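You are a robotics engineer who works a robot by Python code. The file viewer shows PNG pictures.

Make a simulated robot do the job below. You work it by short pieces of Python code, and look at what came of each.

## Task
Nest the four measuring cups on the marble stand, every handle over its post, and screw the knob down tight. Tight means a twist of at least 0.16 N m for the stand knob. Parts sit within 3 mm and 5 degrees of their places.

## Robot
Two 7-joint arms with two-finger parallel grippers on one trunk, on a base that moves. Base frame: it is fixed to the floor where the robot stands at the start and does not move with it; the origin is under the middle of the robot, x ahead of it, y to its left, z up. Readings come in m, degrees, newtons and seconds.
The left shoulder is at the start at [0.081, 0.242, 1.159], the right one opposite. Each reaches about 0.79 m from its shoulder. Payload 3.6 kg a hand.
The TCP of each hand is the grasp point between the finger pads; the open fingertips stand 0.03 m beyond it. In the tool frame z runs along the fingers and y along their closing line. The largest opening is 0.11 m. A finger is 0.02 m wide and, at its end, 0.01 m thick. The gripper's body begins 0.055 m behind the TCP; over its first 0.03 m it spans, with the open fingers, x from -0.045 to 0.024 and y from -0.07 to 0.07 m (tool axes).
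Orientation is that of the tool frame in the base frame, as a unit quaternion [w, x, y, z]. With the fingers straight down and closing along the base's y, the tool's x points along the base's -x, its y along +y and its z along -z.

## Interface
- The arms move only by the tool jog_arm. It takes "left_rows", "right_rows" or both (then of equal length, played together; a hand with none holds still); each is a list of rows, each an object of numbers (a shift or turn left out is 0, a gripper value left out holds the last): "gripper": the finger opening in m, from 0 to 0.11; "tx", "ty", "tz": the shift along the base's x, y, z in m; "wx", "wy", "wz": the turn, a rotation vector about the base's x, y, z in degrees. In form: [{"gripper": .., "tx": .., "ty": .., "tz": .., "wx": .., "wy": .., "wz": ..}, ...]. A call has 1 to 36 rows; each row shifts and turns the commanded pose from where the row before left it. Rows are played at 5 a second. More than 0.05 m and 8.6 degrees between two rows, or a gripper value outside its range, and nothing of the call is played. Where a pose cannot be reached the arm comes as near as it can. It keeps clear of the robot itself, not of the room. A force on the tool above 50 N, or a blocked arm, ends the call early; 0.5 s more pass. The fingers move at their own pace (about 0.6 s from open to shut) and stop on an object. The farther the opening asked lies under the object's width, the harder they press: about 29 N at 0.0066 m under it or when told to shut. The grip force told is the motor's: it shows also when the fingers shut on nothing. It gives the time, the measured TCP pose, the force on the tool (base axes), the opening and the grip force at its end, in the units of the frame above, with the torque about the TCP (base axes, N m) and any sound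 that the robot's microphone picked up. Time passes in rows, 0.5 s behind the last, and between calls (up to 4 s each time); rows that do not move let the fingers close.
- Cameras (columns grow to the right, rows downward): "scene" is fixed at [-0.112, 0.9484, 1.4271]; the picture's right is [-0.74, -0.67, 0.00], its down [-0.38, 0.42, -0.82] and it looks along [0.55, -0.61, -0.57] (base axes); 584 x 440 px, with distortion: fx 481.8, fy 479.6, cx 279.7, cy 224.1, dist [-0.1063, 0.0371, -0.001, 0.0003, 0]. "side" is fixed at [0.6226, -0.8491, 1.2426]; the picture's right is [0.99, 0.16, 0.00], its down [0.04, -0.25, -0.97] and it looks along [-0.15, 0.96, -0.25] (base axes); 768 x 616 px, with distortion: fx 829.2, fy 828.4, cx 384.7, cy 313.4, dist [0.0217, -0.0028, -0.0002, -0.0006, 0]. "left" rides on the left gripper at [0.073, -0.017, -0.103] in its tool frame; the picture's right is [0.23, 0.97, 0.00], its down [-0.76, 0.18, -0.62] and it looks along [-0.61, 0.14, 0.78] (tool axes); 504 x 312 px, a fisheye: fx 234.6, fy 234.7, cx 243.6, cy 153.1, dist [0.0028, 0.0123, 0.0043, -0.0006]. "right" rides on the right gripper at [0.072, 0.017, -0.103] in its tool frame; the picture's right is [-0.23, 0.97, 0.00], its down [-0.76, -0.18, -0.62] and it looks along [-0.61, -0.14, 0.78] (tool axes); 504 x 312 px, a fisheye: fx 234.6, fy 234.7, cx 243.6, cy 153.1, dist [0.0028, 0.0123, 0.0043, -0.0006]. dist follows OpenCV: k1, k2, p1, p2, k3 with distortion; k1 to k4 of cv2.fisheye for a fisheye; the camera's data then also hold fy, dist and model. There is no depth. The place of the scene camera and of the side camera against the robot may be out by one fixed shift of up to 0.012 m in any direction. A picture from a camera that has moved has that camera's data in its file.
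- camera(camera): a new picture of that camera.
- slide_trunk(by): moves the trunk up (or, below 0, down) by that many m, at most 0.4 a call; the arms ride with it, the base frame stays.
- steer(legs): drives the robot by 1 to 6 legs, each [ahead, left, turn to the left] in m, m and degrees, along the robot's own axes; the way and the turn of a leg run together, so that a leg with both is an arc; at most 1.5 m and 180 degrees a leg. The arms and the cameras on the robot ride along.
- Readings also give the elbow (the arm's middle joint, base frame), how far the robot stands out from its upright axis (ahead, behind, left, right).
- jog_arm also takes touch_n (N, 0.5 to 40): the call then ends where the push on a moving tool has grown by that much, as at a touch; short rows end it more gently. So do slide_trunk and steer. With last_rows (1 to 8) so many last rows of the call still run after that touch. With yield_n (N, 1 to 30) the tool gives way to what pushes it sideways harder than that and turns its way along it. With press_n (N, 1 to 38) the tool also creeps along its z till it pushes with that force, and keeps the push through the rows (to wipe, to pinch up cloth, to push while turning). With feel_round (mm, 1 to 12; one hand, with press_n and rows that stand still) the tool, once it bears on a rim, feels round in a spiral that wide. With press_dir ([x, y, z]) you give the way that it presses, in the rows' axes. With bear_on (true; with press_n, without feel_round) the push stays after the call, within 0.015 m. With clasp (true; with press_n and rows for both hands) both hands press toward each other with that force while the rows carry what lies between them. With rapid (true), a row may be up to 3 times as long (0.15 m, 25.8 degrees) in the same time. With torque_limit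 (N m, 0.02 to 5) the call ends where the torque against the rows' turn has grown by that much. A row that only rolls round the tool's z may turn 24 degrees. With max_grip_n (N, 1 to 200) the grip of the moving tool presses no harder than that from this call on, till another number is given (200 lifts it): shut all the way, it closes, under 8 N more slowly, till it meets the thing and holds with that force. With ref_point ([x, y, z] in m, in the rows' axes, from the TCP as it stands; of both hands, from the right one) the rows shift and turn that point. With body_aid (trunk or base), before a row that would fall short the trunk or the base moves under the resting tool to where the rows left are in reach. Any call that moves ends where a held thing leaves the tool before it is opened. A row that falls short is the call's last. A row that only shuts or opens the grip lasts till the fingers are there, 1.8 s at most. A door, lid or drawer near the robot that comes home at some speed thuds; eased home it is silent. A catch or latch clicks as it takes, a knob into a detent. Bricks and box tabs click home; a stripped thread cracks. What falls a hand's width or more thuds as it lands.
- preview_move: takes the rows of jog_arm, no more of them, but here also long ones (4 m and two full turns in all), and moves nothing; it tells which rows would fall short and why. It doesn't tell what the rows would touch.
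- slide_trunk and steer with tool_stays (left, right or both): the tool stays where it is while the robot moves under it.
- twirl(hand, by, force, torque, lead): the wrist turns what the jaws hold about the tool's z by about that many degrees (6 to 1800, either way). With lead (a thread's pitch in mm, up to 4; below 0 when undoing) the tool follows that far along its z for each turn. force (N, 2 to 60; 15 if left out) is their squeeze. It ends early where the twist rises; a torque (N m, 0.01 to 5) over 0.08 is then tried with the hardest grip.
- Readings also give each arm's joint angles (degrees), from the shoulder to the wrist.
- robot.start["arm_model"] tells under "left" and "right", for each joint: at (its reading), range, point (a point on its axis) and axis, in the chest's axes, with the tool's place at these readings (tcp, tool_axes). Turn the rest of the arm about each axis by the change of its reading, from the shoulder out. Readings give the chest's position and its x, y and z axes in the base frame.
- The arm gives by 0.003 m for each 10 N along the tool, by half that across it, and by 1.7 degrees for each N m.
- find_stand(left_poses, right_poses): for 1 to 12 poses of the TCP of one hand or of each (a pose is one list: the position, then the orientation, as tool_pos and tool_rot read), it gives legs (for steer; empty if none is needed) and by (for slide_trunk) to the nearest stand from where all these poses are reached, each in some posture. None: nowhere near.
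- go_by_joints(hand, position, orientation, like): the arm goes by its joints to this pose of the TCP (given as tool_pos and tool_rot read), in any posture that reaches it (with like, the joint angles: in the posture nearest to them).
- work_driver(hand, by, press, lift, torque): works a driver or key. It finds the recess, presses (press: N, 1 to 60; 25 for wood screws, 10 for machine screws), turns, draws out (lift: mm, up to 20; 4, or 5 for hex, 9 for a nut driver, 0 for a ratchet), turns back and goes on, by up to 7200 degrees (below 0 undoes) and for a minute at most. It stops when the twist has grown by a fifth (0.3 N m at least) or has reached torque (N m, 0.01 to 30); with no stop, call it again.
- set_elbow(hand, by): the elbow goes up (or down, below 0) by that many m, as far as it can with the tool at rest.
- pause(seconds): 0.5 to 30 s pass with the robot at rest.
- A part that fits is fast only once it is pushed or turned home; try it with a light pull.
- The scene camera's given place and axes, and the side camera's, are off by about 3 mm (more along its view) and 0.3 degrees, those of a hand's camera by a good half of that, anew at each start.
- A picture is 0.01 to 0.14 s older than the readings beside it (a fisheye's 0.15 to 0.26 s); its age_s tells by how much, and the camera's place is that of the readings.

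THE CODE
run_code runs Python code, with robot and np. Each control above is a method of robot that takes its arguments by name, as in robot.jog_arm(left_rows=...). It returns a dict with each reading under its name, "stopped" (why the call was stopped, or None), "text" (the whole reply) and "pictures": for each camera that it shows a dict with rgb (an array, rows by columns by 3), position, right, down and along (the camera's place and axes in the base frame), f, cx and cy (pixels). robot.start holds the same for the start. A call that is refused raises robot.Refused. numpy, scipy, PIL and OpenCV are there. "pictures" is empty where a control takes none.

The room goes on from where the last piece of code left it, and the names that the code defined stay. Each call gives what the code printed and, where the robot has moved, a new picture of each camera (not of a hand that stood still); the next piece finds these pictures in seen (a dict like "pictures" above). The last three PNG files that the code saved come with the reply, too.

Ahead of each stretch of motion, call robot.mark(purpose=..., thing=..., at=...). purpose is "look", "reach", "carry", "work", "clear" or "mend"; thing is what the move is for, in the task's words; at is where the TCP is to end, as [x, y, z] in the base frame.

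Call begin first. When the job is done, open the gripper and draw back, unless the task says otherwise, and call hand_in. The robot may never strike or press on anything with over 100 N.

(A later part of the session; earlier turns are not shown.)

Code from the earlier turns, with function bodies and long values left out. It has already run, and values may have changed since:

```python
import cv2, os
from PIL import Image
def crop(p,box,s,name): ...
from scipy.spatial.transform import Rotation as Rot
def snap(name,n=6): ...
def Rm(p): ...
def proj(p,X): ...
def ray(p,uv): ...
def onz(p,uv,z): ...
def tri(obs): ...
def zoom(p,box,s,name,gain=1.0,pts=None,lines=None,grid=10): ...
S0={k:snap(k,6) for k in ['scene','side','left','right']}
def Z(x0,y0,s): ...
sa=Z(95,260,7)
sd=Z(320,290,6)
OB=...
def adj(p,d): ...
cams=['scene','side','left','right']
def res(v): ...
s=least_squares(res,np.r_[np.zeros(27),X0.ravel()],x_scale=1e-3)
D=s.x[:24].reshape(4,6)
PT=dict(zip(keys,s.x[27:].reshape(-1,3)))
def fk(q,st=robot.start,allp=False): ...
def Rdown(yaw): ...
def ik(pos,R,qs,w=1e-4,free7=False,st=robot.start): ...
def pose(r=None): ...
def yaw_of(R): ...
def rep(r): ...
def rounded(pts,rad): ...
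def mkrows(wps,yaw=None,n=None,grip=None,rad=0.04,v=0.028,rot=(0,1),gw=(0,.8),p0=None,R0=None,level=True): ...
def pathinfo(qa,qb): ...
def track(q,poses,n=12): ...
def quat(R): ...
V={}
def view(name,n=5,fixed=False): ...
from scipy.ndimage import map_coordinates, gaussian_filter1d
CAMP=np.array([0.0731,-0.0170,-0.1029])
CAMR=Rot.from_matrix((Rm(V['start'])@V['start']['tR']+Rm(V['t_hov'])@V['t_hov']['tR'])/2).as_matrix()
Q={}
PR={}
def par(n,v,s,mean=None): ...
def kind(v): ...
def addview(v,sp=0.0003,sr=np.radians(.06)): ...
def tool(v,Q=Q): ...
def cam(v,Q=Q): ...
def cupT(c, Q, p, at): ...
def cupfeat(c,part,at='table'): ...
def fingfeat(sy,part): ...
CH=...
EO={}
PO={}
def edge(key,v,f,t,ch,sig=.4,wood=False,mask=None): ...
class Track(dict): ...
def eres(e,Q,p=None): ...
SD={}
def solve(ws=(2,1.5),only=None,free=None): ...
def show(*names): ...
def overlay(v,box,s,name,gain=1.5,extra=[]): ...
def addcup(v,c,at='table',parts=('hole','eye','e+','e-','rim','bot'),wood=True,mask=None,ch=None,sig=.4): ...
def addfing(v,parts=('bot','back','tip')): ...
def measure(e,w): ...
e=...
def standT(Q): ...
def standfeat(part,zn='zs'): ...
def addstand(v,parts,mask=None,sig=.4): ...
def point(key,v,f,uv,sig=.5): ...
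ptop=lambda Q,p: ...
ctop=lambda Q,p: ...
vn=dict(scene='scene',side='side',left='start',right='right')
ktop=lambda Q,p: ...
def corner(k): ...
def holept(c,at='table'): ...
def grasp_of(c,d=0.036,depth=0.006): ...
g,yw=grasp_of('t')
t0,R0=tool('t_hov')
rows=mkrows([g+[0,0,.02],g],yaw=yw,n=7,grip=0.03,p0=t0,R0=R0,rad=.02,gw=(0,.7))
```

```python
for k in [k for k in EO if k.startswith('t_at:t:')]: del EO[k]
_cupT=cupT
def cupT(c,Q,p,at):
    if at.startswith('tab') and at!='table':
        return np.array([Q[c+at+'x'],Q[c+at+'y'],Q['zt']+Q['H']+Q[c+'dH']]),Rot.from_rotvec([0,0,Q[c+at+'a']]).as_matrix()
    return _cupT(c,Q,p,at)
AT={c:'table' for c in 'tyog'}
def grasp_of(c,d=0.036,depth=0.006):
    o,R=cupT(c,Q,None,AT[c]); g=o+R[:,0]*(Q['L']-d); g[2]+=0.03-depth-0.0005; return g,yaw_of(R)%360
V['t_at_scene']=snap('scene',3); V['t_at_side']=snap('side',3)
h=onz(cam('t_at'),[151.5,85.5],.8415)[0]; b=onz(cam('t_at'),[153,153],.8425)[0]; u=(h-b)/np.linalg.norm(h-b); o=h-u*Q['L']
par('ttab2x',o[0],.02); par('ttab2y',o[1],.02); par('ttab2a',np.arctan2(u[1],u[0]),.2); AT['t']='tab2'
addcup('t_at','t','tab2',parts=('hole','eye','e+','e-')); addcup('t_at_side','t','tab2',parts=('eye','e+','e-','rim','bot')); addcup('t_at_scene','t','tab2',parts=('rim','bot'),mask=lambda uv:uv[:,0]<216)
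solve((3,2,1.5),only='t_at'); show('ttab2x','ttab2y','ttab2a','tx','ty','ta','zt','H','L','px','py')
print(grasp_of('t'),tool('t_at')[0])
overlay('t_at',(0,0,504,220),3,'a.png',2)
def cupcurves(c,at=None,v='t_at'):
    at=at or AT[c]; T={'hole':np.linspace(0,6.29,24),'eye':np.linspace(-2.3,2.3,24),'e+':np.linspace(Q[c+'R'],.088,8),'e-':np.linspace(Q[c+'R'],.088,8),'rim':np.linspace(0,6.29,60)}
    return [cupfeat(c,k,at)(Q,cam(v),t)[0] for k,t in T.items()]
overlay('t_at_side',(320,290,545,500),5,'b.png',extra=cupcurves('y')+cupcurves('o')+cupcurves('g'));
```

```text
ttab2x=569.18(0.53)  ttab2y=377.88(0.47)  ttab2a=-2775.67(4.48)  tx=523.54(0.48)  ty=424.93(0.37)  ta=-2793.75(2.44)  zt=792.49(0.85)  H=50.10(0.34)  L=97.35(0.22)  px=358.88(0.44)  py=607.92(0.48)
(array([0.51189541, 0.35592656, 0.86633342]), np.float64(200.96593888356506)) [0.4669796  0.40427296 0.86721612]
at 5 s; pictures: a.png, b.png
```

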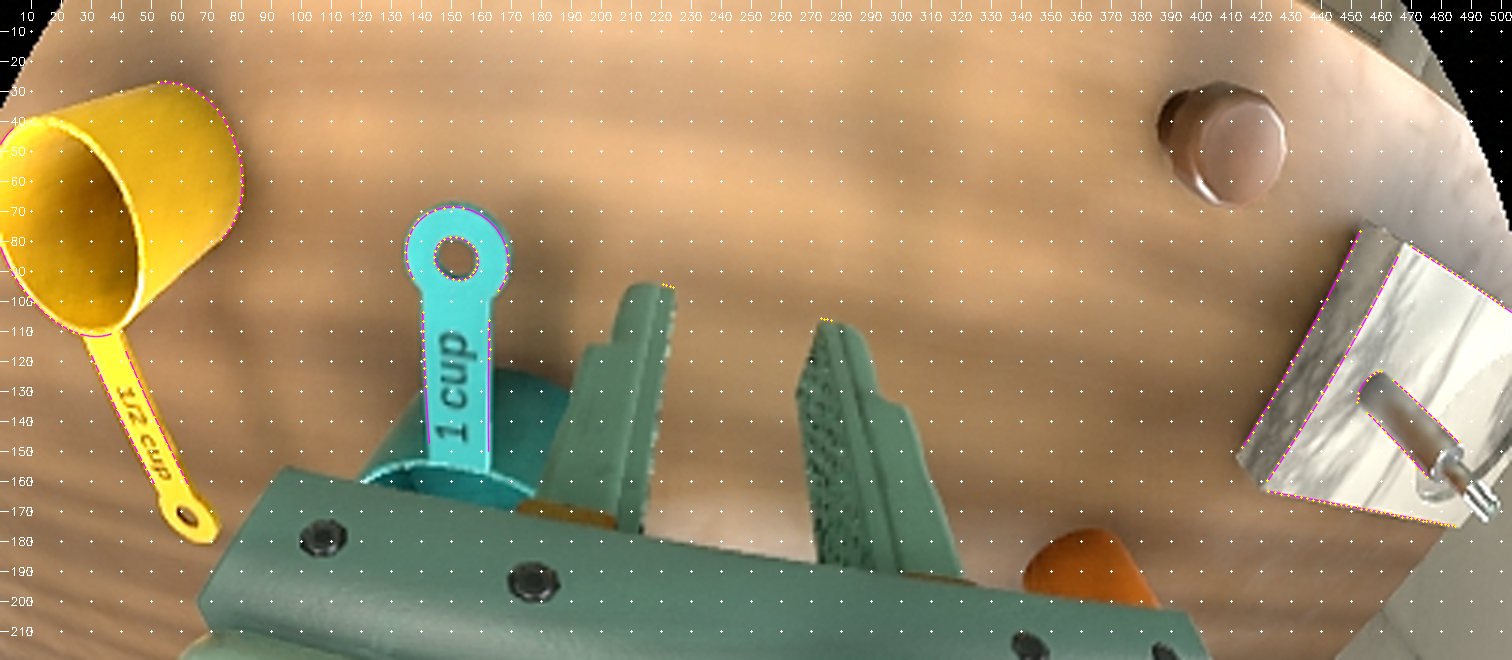

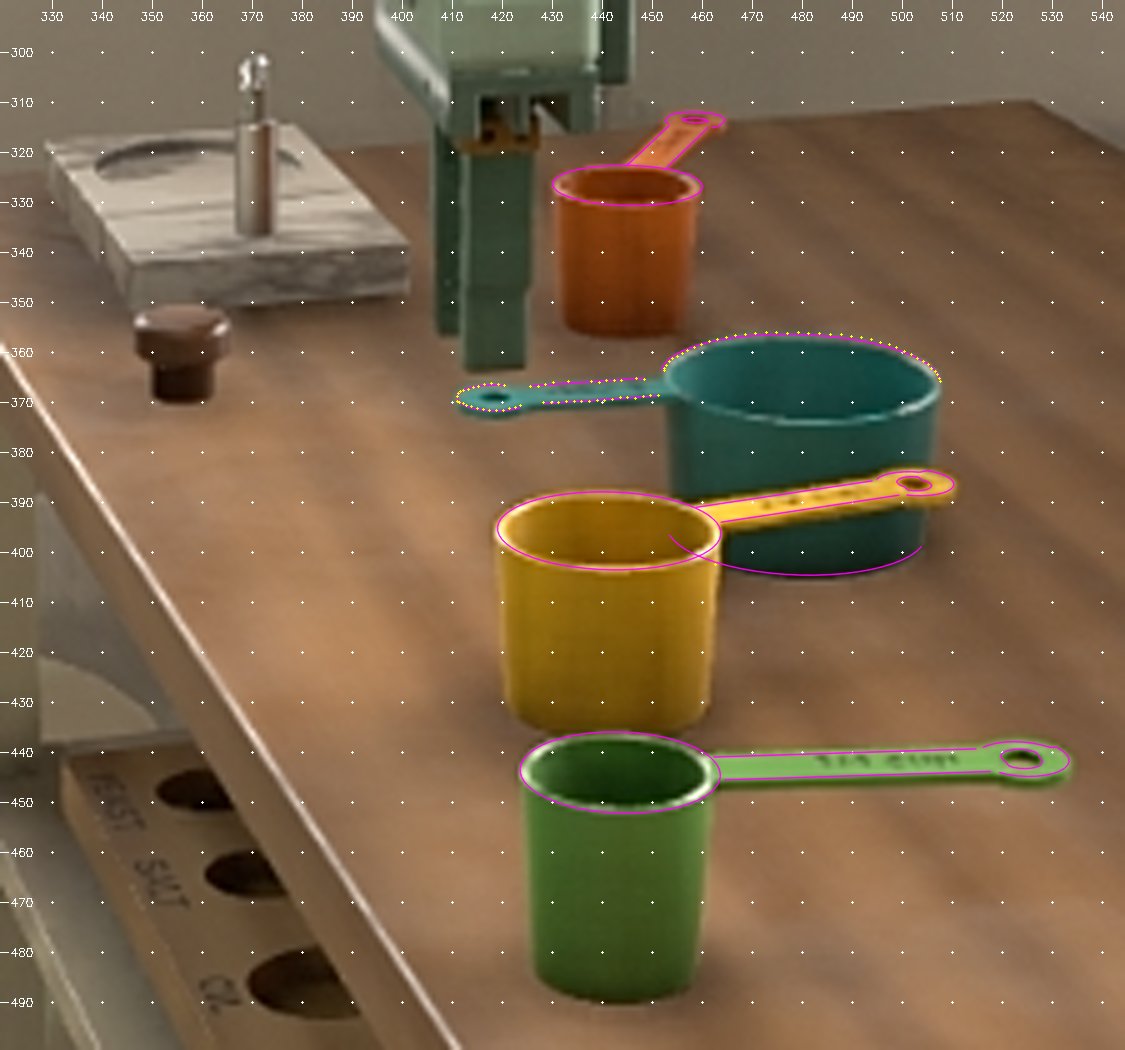

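```python
def addview(v,sp=0.0005,sr=np.radians(.07)):
    for j in range(6): Q.pop(f'v_{v}{j}',None)
    t,R=tool(v); d=(V[v]['tp']-t)*.5
    for j in range(6): par(f'v_{v}{j}',d[j] if j<3 else 0,sp if j<3 else sr)
for v in ['start','t_hov','t_at']: addview(v)
solve((1.5,),only='t_at')
g,yw=grasp_of('t'); t0,R0=tool('t_at'); print(g,yw,t0)
robot.mark(purpose='reach',thing='largest measuring cup (teal, 1 cup), at its new place',at=g.tolist())
rows=mkrows([t0+[0,0,.03],g+[0,0,.03],g],yaw=yw,n=10,grip=0.034,p0=t0,R0=R0,rad=.018,gw=(0,.1))
r=rep(robot.jog_arm(left_rows=rows))
p=view('t_at2'); addview('t_at2'); print(tool('t_at2')[0],yaw_of(tool('t_at2')[1])%360)
overlay('t_at2',(150,20,350,200),5,'a.png',2,extra=cupcurves('t',v='t_at2'));
```

```text
[0.51182543 0.35602584 0.86580198] 200.80820119828363 [0.46668015 0.4044451  0.8671248 ]
t 7.2 stop None pos [0.5099 0.3562 0.8644] yaw 200.73 z [-0.0038  0.0095 -0.9999] open 0.0339 gf 0.0 F [0.4, -0.3, 0.1] T [0.01, -0.01, -0.03] q [59.0, 53.1, -50.6, 93.1, 106.6, -118.1, 91.2] elbow [0.2484, 0.4771, 1.0396]
  >> left joints allow a turn about the tool's z of: [280.0, -80.0]
[0.5097928  0.35593924 0.86487465] 200.70461777376323
at 7 s; pictures: scene, left, side, a.png
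```

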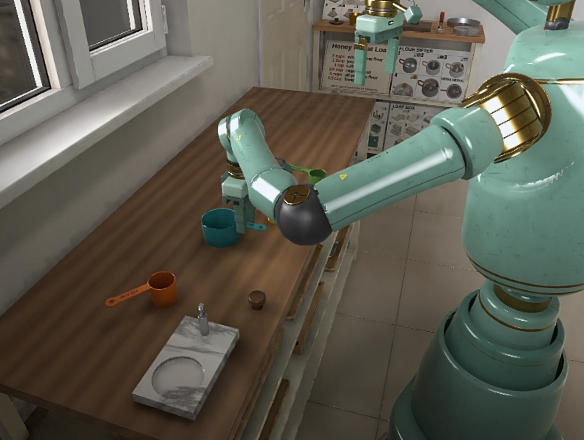

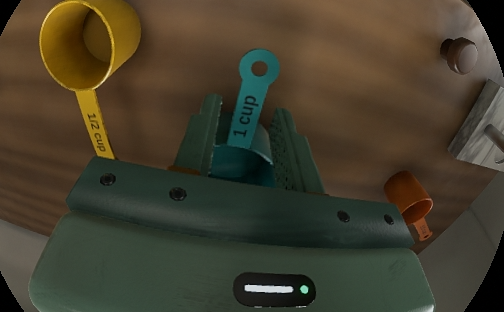

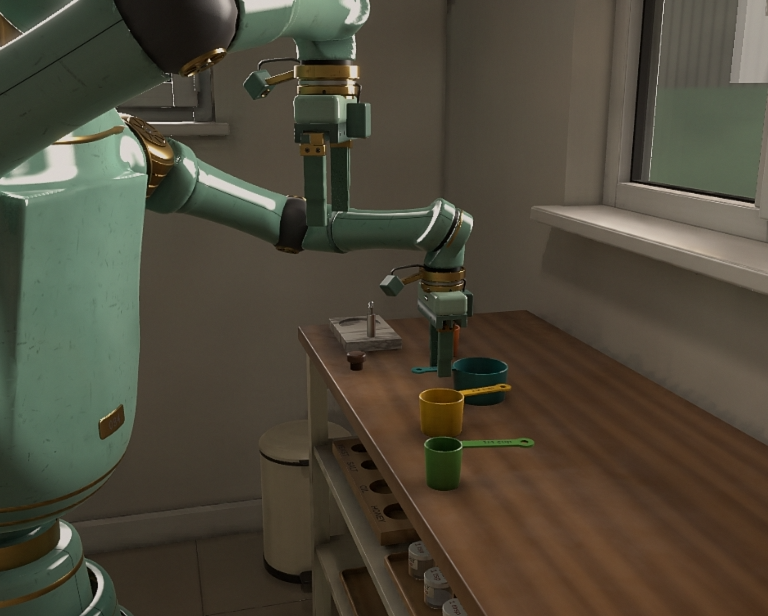

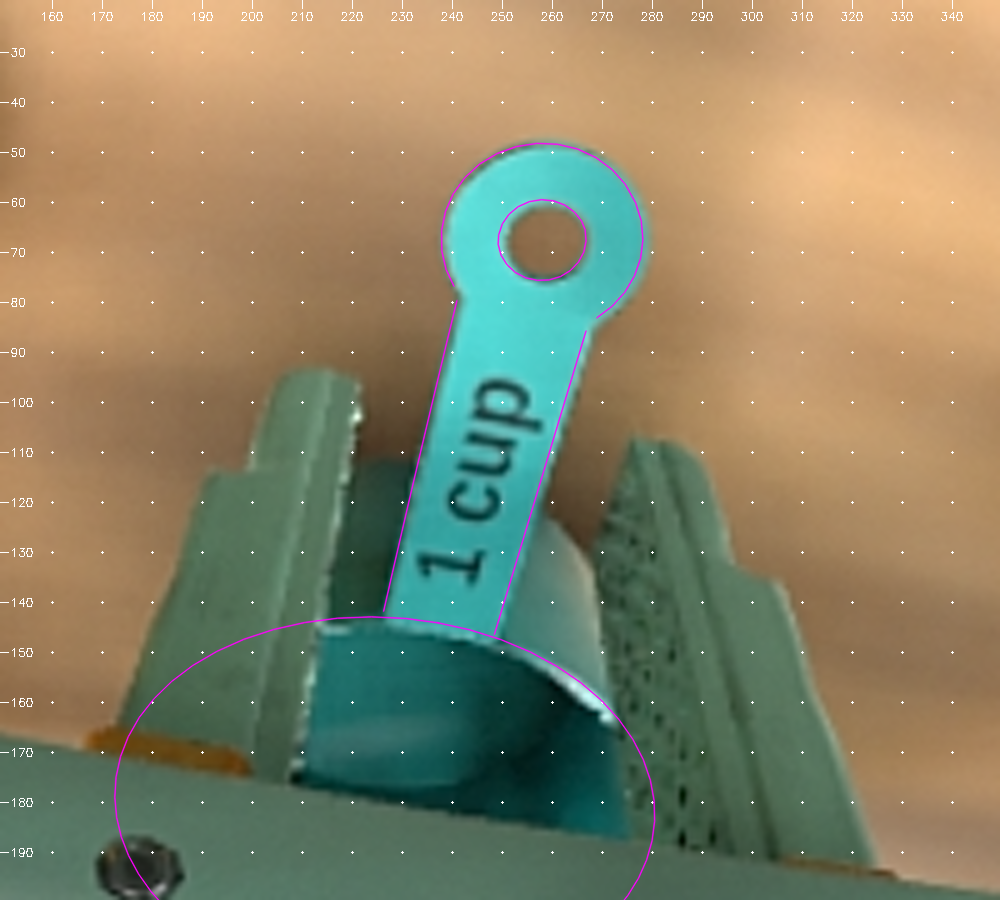

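```python
addview('t_at2',.0005,np.radians(.3))
addcup('t_at2','t','tab2',parts=('hole','eye','e+','e-')); addcup('t_at2','y',parts=('rim','bot','e+','e-')); addcup('t_at2','o',parts=('rim','bot','e+','e-')); addstand('t_at2',['front','s+'])
solve((2.5,1.5),only='t_at2'); show(*[n for n in Q if n.startswith(('left','v_t','ttab','z','p'))],'H','L','hw','rh','re')
t0,R0=tool('t_at2'); o,R=cupT('t',Q,None,'tab2'); print('hole in tool',R0.T@(o+R[:,0]*Q['L']-t0),(R0.T@R).round(4),R0[:,2])
r=rep(robot.jog_arm(left_rows=[dict(gripper=0.0)],max_grip_n=20))
p=view('t_grip'); addview('t_grip')
overlay('t_grip',(150,20,350,200),5,'a.png',2,extra=cupcurves('t',v='t_grip'));
```

```text
left0=-1.06(0.19)  left1=1.64(0.32)  left2=-0.35(0.79)  left3=0.02(1.27)  left4=-1.04(1.12)  left5=0.51(0.89)  zt=791.83(0.88)  px=358.90(0.49)  py=608.50(0.56)  pa=-1163.24(1.62)  zs=811.44(0.87)  zp=878.81(1.05)  zc=854.25(1.07)  ttab2x=569.39(0.55)  ttab2y=378.08(0.44)  ttab2a=-2778.95(3.34)  v_t_hov0=0.54(0.29)  v_t_hov1=-0.49(0.30)  v_t_hov2=-0.85(0.27)  v_t_hov3=0.00(0.87)  v_t_hov4=-0.40(1.04)  v_t_hov5=-0.12(0.78)  v_t_at0=-0.52(0.29)  v_t_at1=0.74(0.29)  v_t_at2=-0.18(0.29)  v_t_at3=-0.87(0.93)  v_t_at4=-0.70(1.07)  v_t_at5=1.16(0.79)  v_t_at20=-0.02(0.31)  v_t_at21=-0.36(0.29)  v_t_at22=0.35(0.30)  v_t_at23=-1.78(1.29)  v_t_at24=-2.17(2.03)  v_t_at25=0.54(0.98)  H=49.90(0.31)  L=97.40(0.23)  hw=7.63(0.04)  rh=4.93(0.06)  re=11.28(0.06)
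hole in tool [ 3.34738413e-02 -8.69858678e-05  2.37992135e-02] [[ 1.0e+00 -7.0e-04  1.0e-04]
 [-7.0e-04 -1.0e+00  6.8e-03]
 [ 1.0e-04 -6.8e-03 -1.0e+00]] [-0.00252872  0.00631018 -0.99997689]
t 8.5 stop None pos [0.5094 0.3557 0.8645] yaw 200.73 z [-0.0014  0.0079 -1.    ] open 0.015 gf 18.2 F [0.0, 0.0, 0.5] T [0.04, -0.05, 0.02] q [59.0, 53.2, -50.7, 93.3, 106.6, -118.1, 91.2] elbow [0.2473, 0.4798, 1.0416]
  >> left joints allow a turn about the tool's z of: [280.0, -80.0]
at 9 s; pictures: scene, left, side, a.png
```

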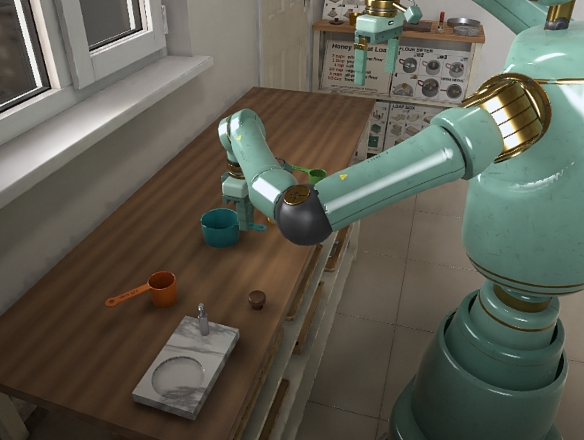

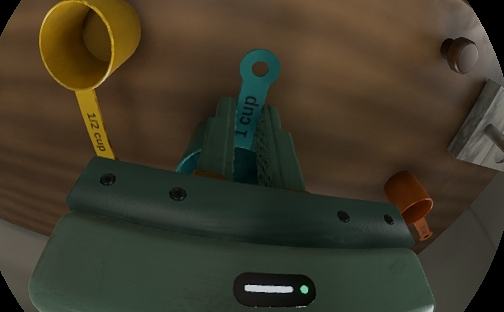

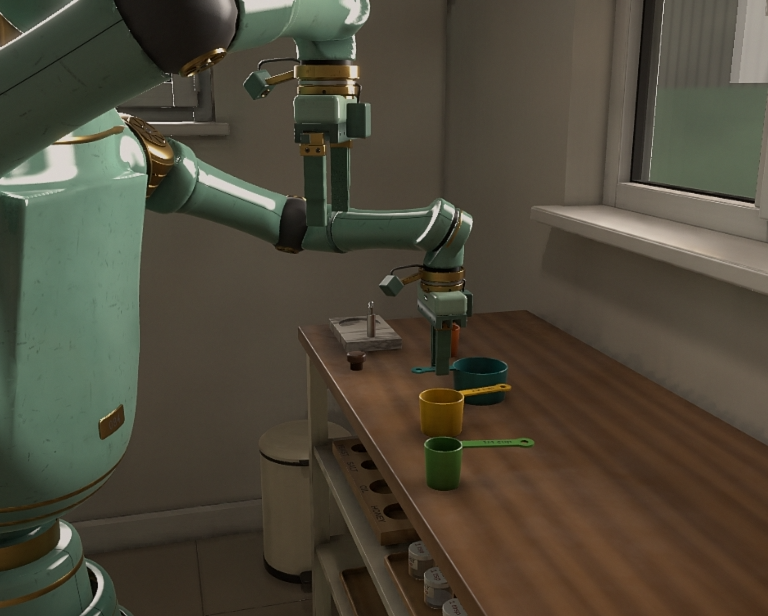

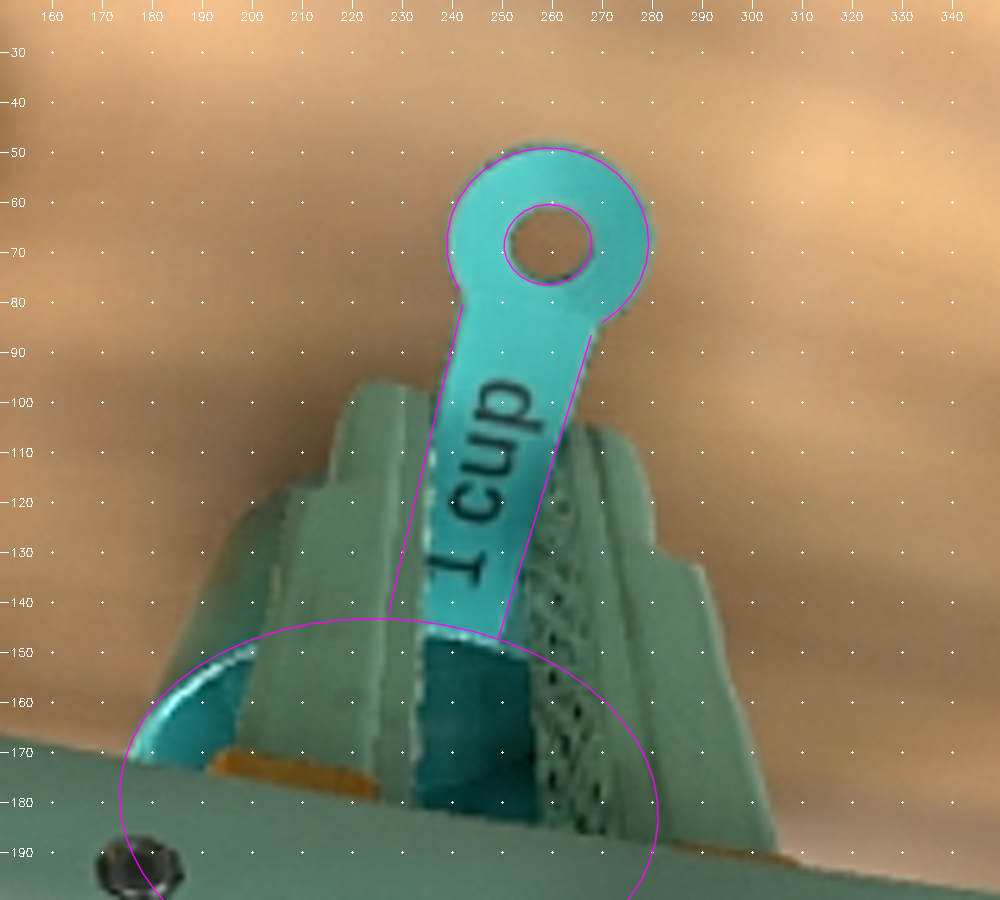

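```python
HOLD={}
def sethold(c,v,side):
    t0,R0=tool(v); o,R=cupT(c,Q,None,AT[c]); h=R0.T@(o+R[:,0]*Q['L']-t0)
    HOLD[c]=np.diag([1.,-1,-1]) if side=='hole' else np.diag([-1.,1,-1])
    w=Rot.from_matrix(HOLD[c].T@R0.T@R).as_rotvec()
    for j,(x,s_) in enumerate(zip(np.r_[h,w],[.001,.001,.0006,.01,.01,.01])): par(f'{c}h{j}',x,s_)
    AT[c]='hand'; print('hold',h,w)
sethold('t','t_at2','hole')
CMD={'p':np.array([0.5109,0.3559,0.8653]),'R':Rot.from_rotvec([0.0046,0.0007,0]).as_matrix()@Rdown(200.78)}
print(CMD['R'][:,2])
def play(rows,**kw):
    r=rep(robot.jog_arm(left_rows=rows,**kw))
    if r['stopped'] is None:
        for w in rows:
            CMD['p']=CMD['p']+[w.get(k,0) for k in('tx','ty','tz')]; CMD['R']=Rot.from_rotvec(np.radians([w.get(k,0) for k in('wx','wy','wz')])).as_matrix()@CMD['R']
    else: CMD['p'],CMD['R']=pose()
    p,R=pose(); print('  reading-cmd mm',((p-CMD['p'])*1000).round(1),'deg',np.degrees(Rot.from_matrix(R@CMD['R'].T).as_rotvec()).round(2))
    return r
def rowsC(wps,**kw): return mkrows(wps,p0=CMD['p'],R0=CMD['R'],**kw)
ya=np.degrees(Q['pa'])%360
tgt=np.array([Q['px'],Q['py'],0])-Rdown(ya)@[Q['th0'],Q['th1'],0]; tgt[2]=0.975
robot.mark(purpose='carry',thing='largest measuring cup (teal) onto the marble stand',at=[float(tgt[0]),float(tgt[1]),0.881])
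rows=rowsC([[CMD['p'][0],CMD['p'][1],0.975],tgt],yaw=ya,n=21,rad=.07,rot=(.15,1))
print(robot.preview_move(left_rows=rows)['text'])
r=play(rows)
p=view('t_over',fixed=True); addview('t_over',.0005,np.radians(.12))
def standcurves(v):
    p=cam(v); T={'front':np.linspace(-.0515,.0515,12),'back':np.linspace(-.0515,.0515,12),'s+':np.linspace(-.149,.026,20),'s-':np.linspace(-.149,.026,20)}
    for k in('well','foot','ptop','ctop'): T[k]=np.linspace(0,6.29,40)
    return [standfeat(k)(Q,p,t)[0] for k,t in T.items()]
overlay('t_over',(150,0,350,200),5,'a.png',1.3,extra=cupcurves('t',v='t_over')+standcurves('t_over'));
zoom(p,(230,10,300,90),12,'b.png',1.3);
```

```text
hold [ 3.34738413e-02 -8.69858678e-05  2.37992135e-02] [0.00679684 0.00012828 0.00074467]
[-6.99997474e-04  4.59998340e-03 -9.99989175e-01]
every row is in reach
t 13.2 stop None pos [0.3455 0.6391 0.9749] yaw 293.41 z [ 0.0017 -0.0011 -1.    ] open 0.015 gf 18.5 F [0.2, 0.4, -0.5] T [0.0, -0.02, -0.02] q [60.5, 99.7, -56.7, 86.6, 128.3, -102.1, 133.7] elbow [0.071, 0.5512, 1.191]
  >> left joints allow a turn about the tool's z of: [310.0, -40.0]
  reading-cmd mm [-0.1 -0.1 -0.1] deg [-0.06 -0.1   0.06]
at 13 s; pictures: scene, left, side, a.png, b.png
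```

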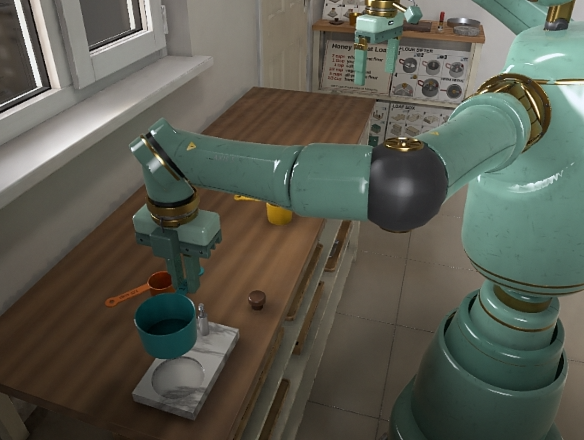

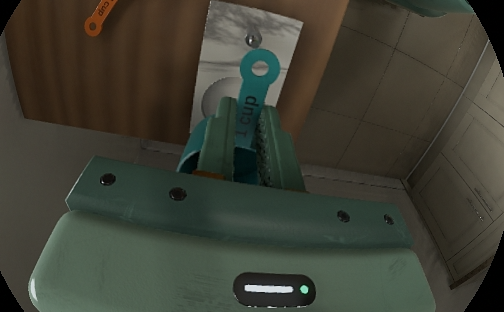

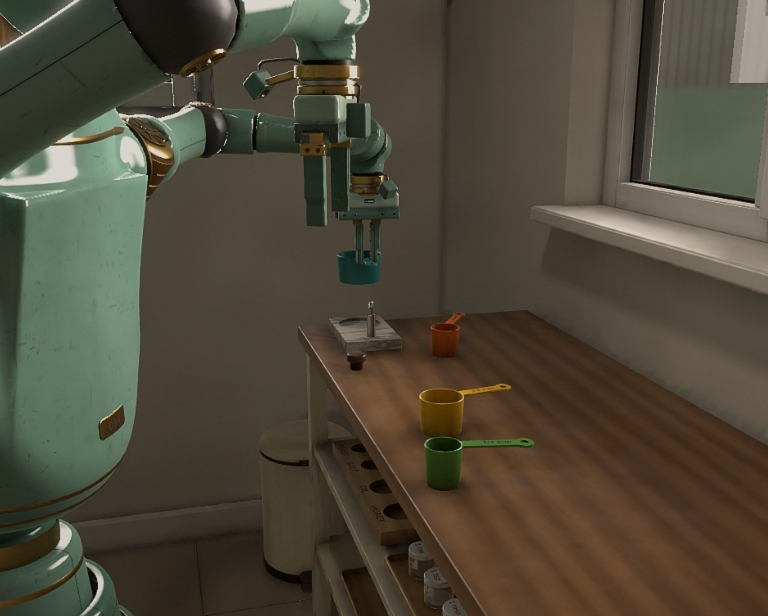

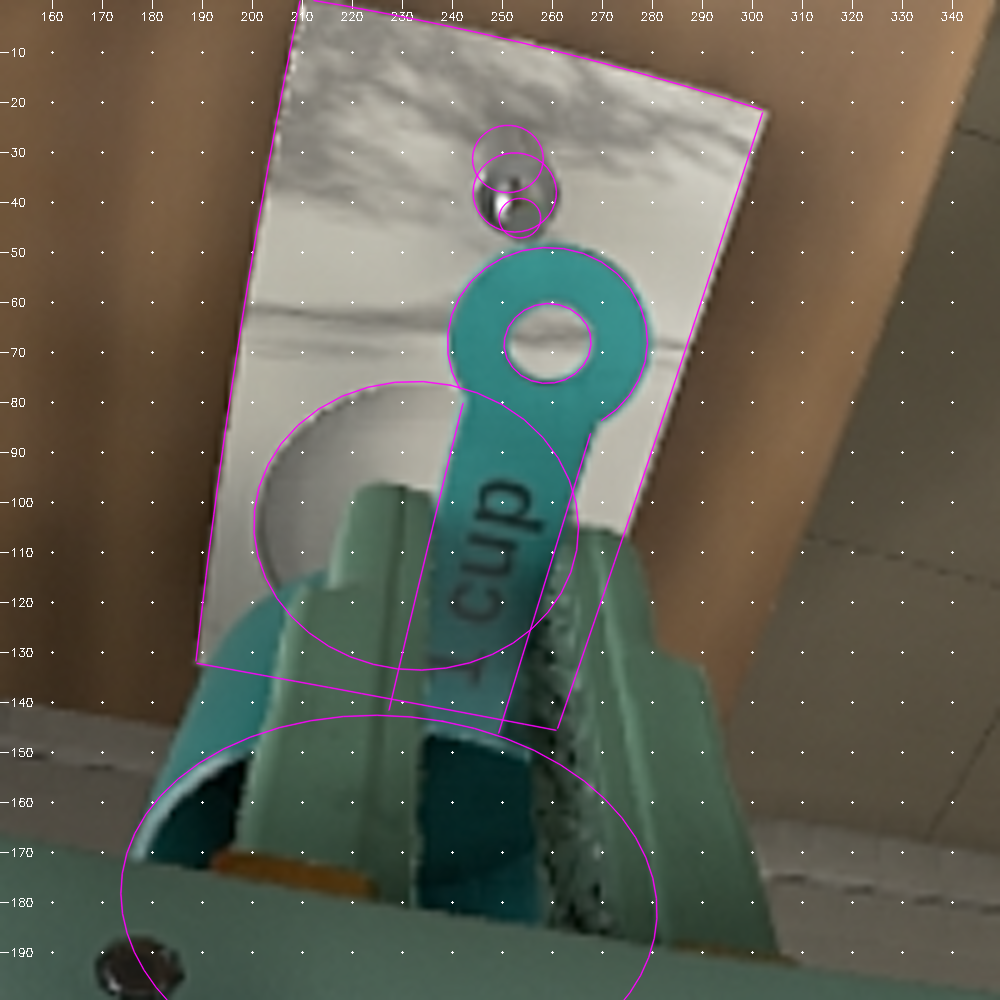

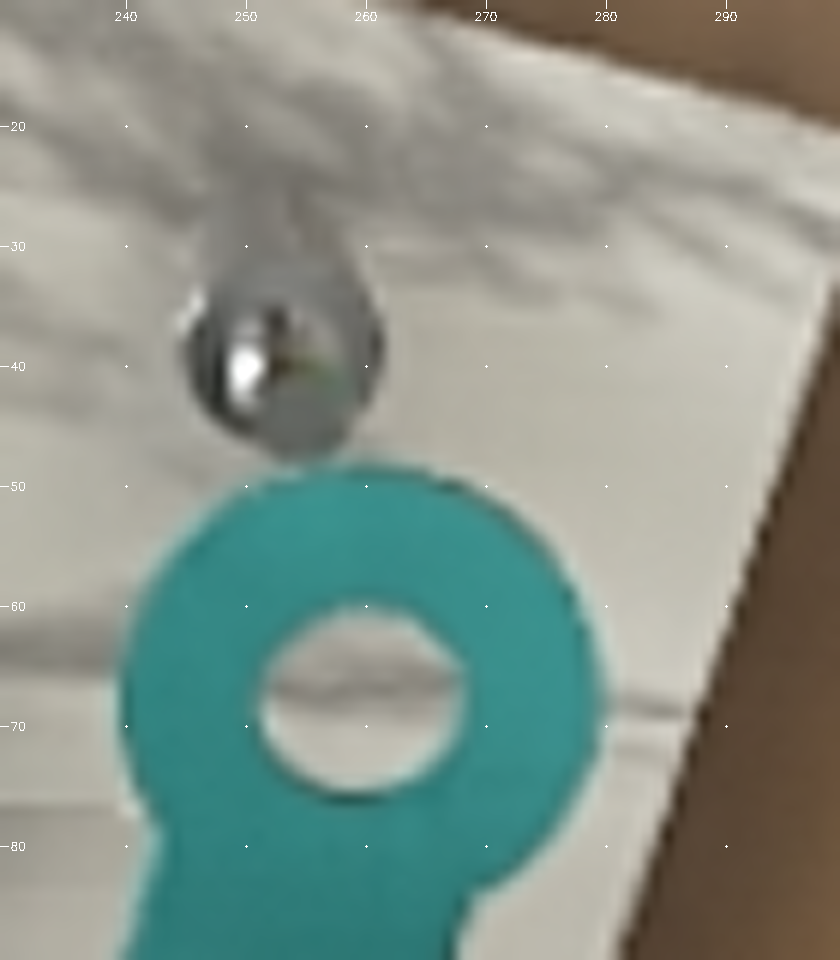

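```python
v='t_over'
addstand(v,['front','s+','s-'],mask=lambda uv:(uv[:,0]<230)|(uv[:,1]<100))
edge(v+':S:well',v,standfeat('well'),np.linspace(.6,1.8,16),'lum')
point('post'+v,v,ptop,[254.3,43.7],.4); point('ctop'+v,v,ctop,[253.0,38.5],.4)
addcup(v,'t','hand',parts=('hole','eye'),wood=False,ch='tb')
addcup(v+'_scene','t','hand',parts=('rim','bot'),wood=False,ch='tb',sig=.7,mask=lambda uv:~((uv[:,0]>170)&(uv[:,1]<300)))
solve((2,1.5),only=v); show(*[n for n in Q if n.startswith(('left','v_'+v,'th','z','p'))],'H','L','dL','rw','hw','rh','re')
def err(c,v):
    o,R=cupT(c,Q,cam(v),'hand'); h=o+R[:,0]*Q['L']; e=np.array([Q['px'],Q['py'],Q['zp']])-h
    da=(np.degrees(Q['pa'])-yaw_of(R)+180)%360-180
    print('post-hole mm',(e*1000).round(2),'dyaw',round(da,2),'cup up',R[:,2].round(4),'tool-cmd',((tool(v)[0]-CMD['p'])*1000).round(2)); return e,da
e,da=err('t',v)
tgt=CMD['p']+e+[0,0,.0025+.003]
r=play(rowsC([tgt],n=8))
v='t_near'; p=view(v,fixed=True); addview(v,.0005,np.radians(.12))
overlay(v,(150,0,350,200),5,'a.png',1.3,extra=cupcurves('t',v=v)+standcurves(v));
zoom(p,(225,30,295,100),12,'b.png',1.3);
```

```text
Traceback (most recent call last):
  File "code17", line 7, in <module>
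    addcup(v+'_scene','t','hand',parts=('rim','bot'),wood=False,ch='tb',sig=.7,mask=lambda uv:~((uv[:,0]>170)&(uv[:,1]<300)))
    ~~~~~~^^^^^^^^^^^^^^^^^^^^^^^^^^^^^^^^^^^^^^^^^^^^^^^^^^^^^^^^^^^^^^^^^^^^^^^^^^^^^^^^^^^^^^^^^^^^^^^^^^^^^^^^^^^^^^^^^^^
  File "code10", line 116, in addcup
    p=cam(v); o,R=cupT(c,Q,p,at); cp=R.T@(p['position']-o); az=np.arctan2(cp[1],cp[0])
                  ~~~~^^^^^^^^^^
  File "code13", line 7, in cupT
    return _cupT(c,Q,p,at)
  File "code10", line 35, in cupT
    t,R=p['T']; R0=HOLD[c]@Rot.from_rotvec([Q[c+'h3'],Q[c+'h4'],Q[c+'h5']]).as_matrix()
        ~^^^^^
KeyError: 'T'
at 13 s; pictures: none, as the robot has not moved
```

```python
_cam=cam
def cam(v,Q=Q):
    q=_cam(v,Q)
    if kind(v) in('scene','side') and '_' in v: q['T']=tool(v.rsplit('_',1)[0],Q); q['open']=V[v.rsplit('_',1)[0]]['open']
    return q
addcup(v+'_scene','t','hand',parts=('rim','bot'),wood=False,ch='tb',sig=.9,mask=lambda uv:~((uv[:,0]>170)&(uv[:,1]<300)))
solve((2,1.5),only=v); show(*[n for n in Q if n.startswith(('left','v_'+v,'th','z','p'))],'H','L','dL','rw','hw','rh','re')
def err(c,v):
    o,R=cupT(c,Q,cam(v),'hand'); h=o+R[:,0]*Q['L']; e=np.array([Q['px'],Q['py'],Q['zp']])-h
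    da=(np.degrees(Q['pa'])-yaw_of(R)+180)%360-180
    print('post-hole mm',(e*1000).round(2),'dyaw',round(da,2),'cup up',R[:,2].round(4),'tool-cmd',((tool(v)[0]-CMD['p'])*1000).round(2)); return e,da
e,da=err('t',v)
assert np.abs(e[:2]).max()<.003
tgt=CMD['p']+e+[0,0,.0025+.003]
r=play(rowsC([tgt],n=8))
v='t_near'; p=view(v,fixed=True); addview(v,.0005,np.radians(.12))
overlay(v,(150,0,350,200),5,'a.png',1.3,extra=cupcurves('t',v=v)+standcurves(v));
zoom(p,(225,30,295,100),12,'b.png',1.3);
```

```text
left0=-1.10(0.18)  left1=1.70(0.28)  left2=-0.76(0.56)  left3=0.03(1.20)  left4=-0.81(1.06)  left5=0.44(0.84)  zt=792.29(0.67)  th=0.67(0.10)  px=358.60(0.34)  py=608.34(0.42)  pa=-1162.85(1.50)  zs=811.93(0.65)  zp=879.32(0.85)  zc=854.71(0.88)  th0=33.23(0.26)  th1=-0.63(0.15)  th2=23.85(0.51)  th3=8.28(9.58)  th4=-1.09(8.81)  th5=0.95(6.76)  v_t_over0=0.40(0.40)  v_t_over1=0.17(0.38)  v_t_over2=0.02(0.41)  v_t_over3=-0.08(1.78)  v_t_over4=-0.19(1.79)  v_t_over5=-0.31(1.67)  H=49.87(0.31)  L=97.39(0.22)  dL=0.72(0.34)  rw=41.47(0.19)  hw=7.62(0.04)  rh=4.92(0.05)  re=11.28(0.05)
post-hole mm [ -0.68  -0.37 -71.43] dyaw -0.05 cup up [-0.0085  0.0013  1.    ] tool-cmd [-0.05 -0.15 -0.51]
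t 15.2 stop None pos [0.3445 0.6392 0.9091] yaw 293.41 z [ 0.0017 -0.0011 -1.    ] open 0.015 gf 18.1 F [0.6, -0.5, -0.9] T [-0.02, 0.01, 0.0] q [56.7, 97.7, -64.1, 85.6, 122.4, -87.3, 127.1] elbow [0.0775, 0.5542, 1.177]
  >> left joints allow a turn about the tool's z of: [300.0, -40.0]
  reading-cmd mm [-0.4  0.4  0. ] deg [-0.06 -0.1   0.06]
at 15 s; pictures: scene, left, side, a.png, b.png
```

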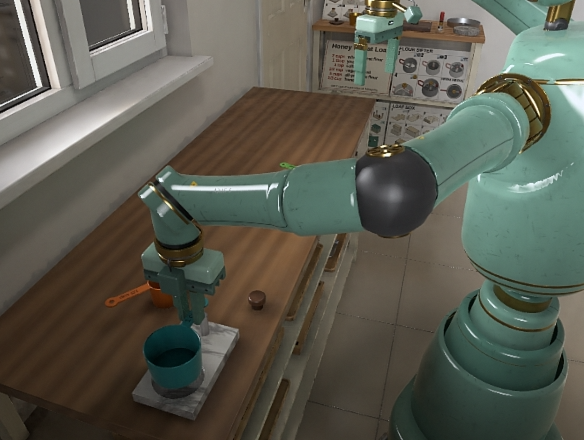

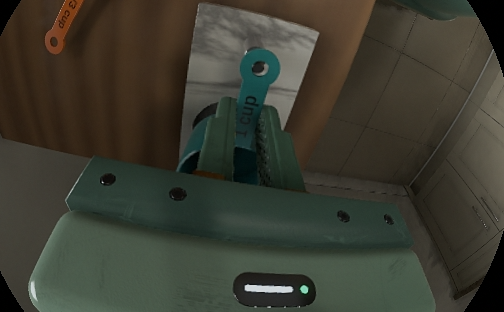

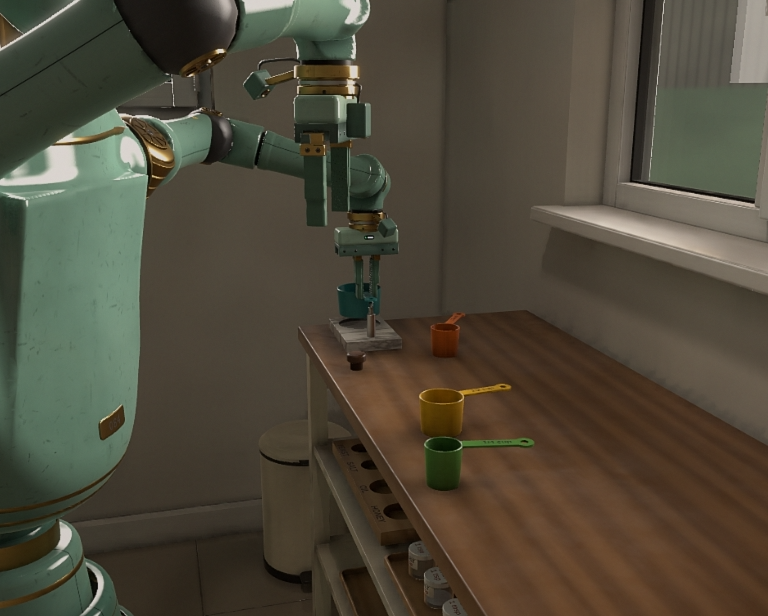

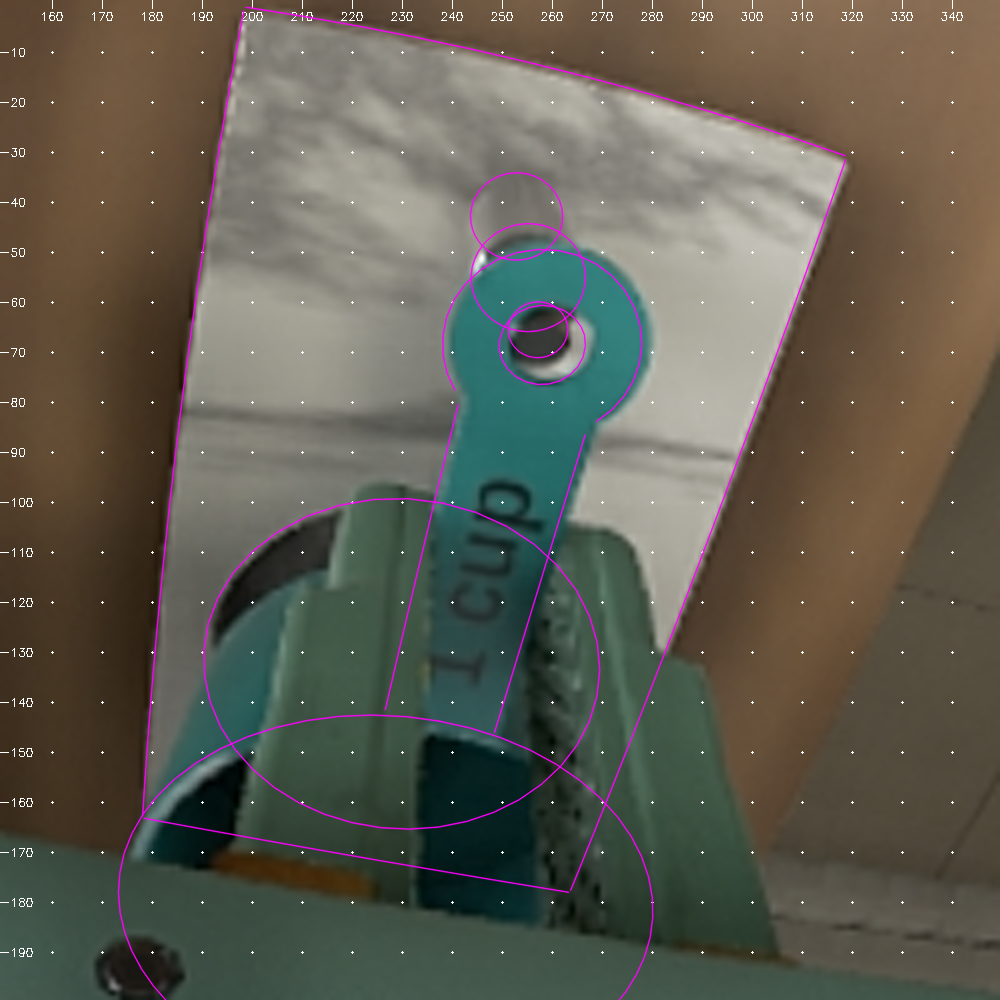

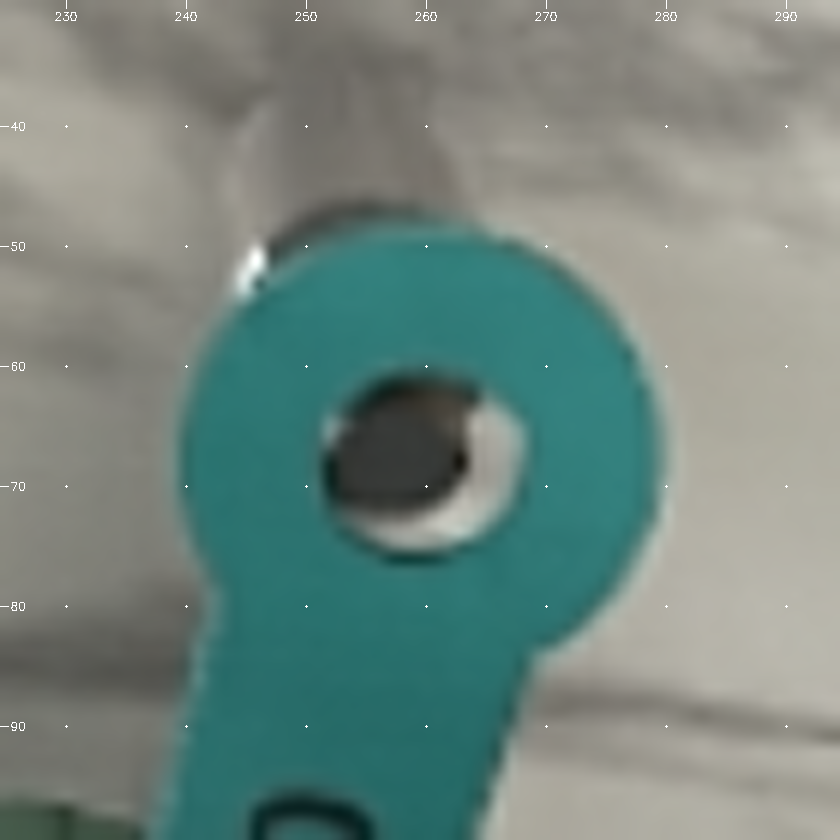

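```python
for k in('hole','eye'): EO['t_over:t:'+k]['ch']='dark'
addcup(v,'t','hand',parts=('eye',),wood=False,ch='dark')
addcup('t_grip','t','hand',parts=('hole','eye'))
addstand(v,['front','s+','s-'],mask=lambda uv:(uv[:,0]<230)|(uv[:,1]<125))
point('post'+v,v,ptop,[257.5,66.8],.4)
solve((2.5,1.5),only=('t_over','t_near','t_grip')); show(*[n for n in Q if n.startswith(('left','v_'+v,'th','z','p'))],'H','L','dL','rw','hw','rh','re')
e,da=err('t',v)
hz=cupT('t',Q,cam(v),'hand')[0][2]
e2=onz(cam(v),[257.5,66.8],Q['zp'])[0]-onz(cam(v),[259.5,68.0],hz)[0]; print(e2*1000)
e=(e+e2)/2
assert np.abs(e[:2]).max()<.002
rows=[dict(tx=e[0],ty=e[1],tz=-.001),dict(tz=-.002),dict(tz=-.002),dict(tz=-.003)]+[dict(tz=-.004)]*4+[dict(tz=-.002)]*3
r=play(rows,touch_n=3)
v='t_in'; p=view(v,fixed=True); addview(v,.0005,np.radians(.12))
overlay(v,(150,0,350,200),5,'a.png',1.3,extra=cupcurves('t',v=v)+standcurves(v));
a=zoom(V[v+'_scene'],(120,290,250,430),6,None,1.4); b=zoom(V[v+'_side'],(320,265,410,370),8,None,1.6); Image.fromarray(np.hstack([a,b])).save('b.png')
```

```text
left0=-1.16(0.17)  left1=1.66(0.28)  left2=-0.62(0.52)  left3=0.41(1.17)  left4=-0.43(1.03)  left5=0.36(0.82)  zt=791.95(0.64)  th=0.63(0.10)  px=358.41(0.28)  py=608.51(0.36)  pa=-1162.46(1.42)  zs=811.66(0.61)  zp=879.13(0.77)  zc=854.48(0.86)  th0=33.72(0.24)  th1=0.24(0.12)  th2=23.53(0.49)  th3=7.36(9.33)  th4=-4.43(8.71)  th5=-3.27(6.75)  v_t_near0=0.32(0.34)  v_t_near1=0.16(0.32)  v_t_near2=-0.07(0.37)  v_t_near3=-1.07(1.85)  v_t_near4=-0.10(1.78)  v_t_near5=-0.20(1.61)  H=49.86(0.31)  L=97.46(0.22)  dL=0.72(0.34)  rw=41.50(0.19)  hw=7.64(0.04)  rh=4.89(0.05)  re=11.38(0.05)
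post-hole mm [ 0.19  1.48 -6.83] dyaw 0.13 cup up [-0.0079  0.0059  1.    ] tool-cmd [ 0.16 -0.65  0.28]
[-0.07395405  1.39036203 -5.99888912]
t 17.9 stop stopped in row 11 (left hand): the force on the tool changed by as much as was asked; the commanded pose now lies on the row's line, as far along as the tool got pos [0.3464 0.6405 0.884 ] yaw 293.41 z [ 0.0017 -0.0011 -1.    ] open 0.015 gf 18.3 F [-0.7, -0.3, -0.4] T [-0.03, -0.03, -0.02] q [54.9, 95.9, -66.2, 84.1, 120.4, -82.4, 124.9] elbow [0.0845, 0.5562, 1.1727]
  >> left joints allow a turn about the tool's z of: [290.0, -40.0]
  >> stopped in row 11 (left hand): the force on the tool changed by as much as was asked; the commanded pose now lies on the row's line, as far along as the tool got
  reading-cmd mm [0. 0. 0.] deg [0. 0. 0.]
at 18 s; pictures: scene, left, side, a.png, b.png
```

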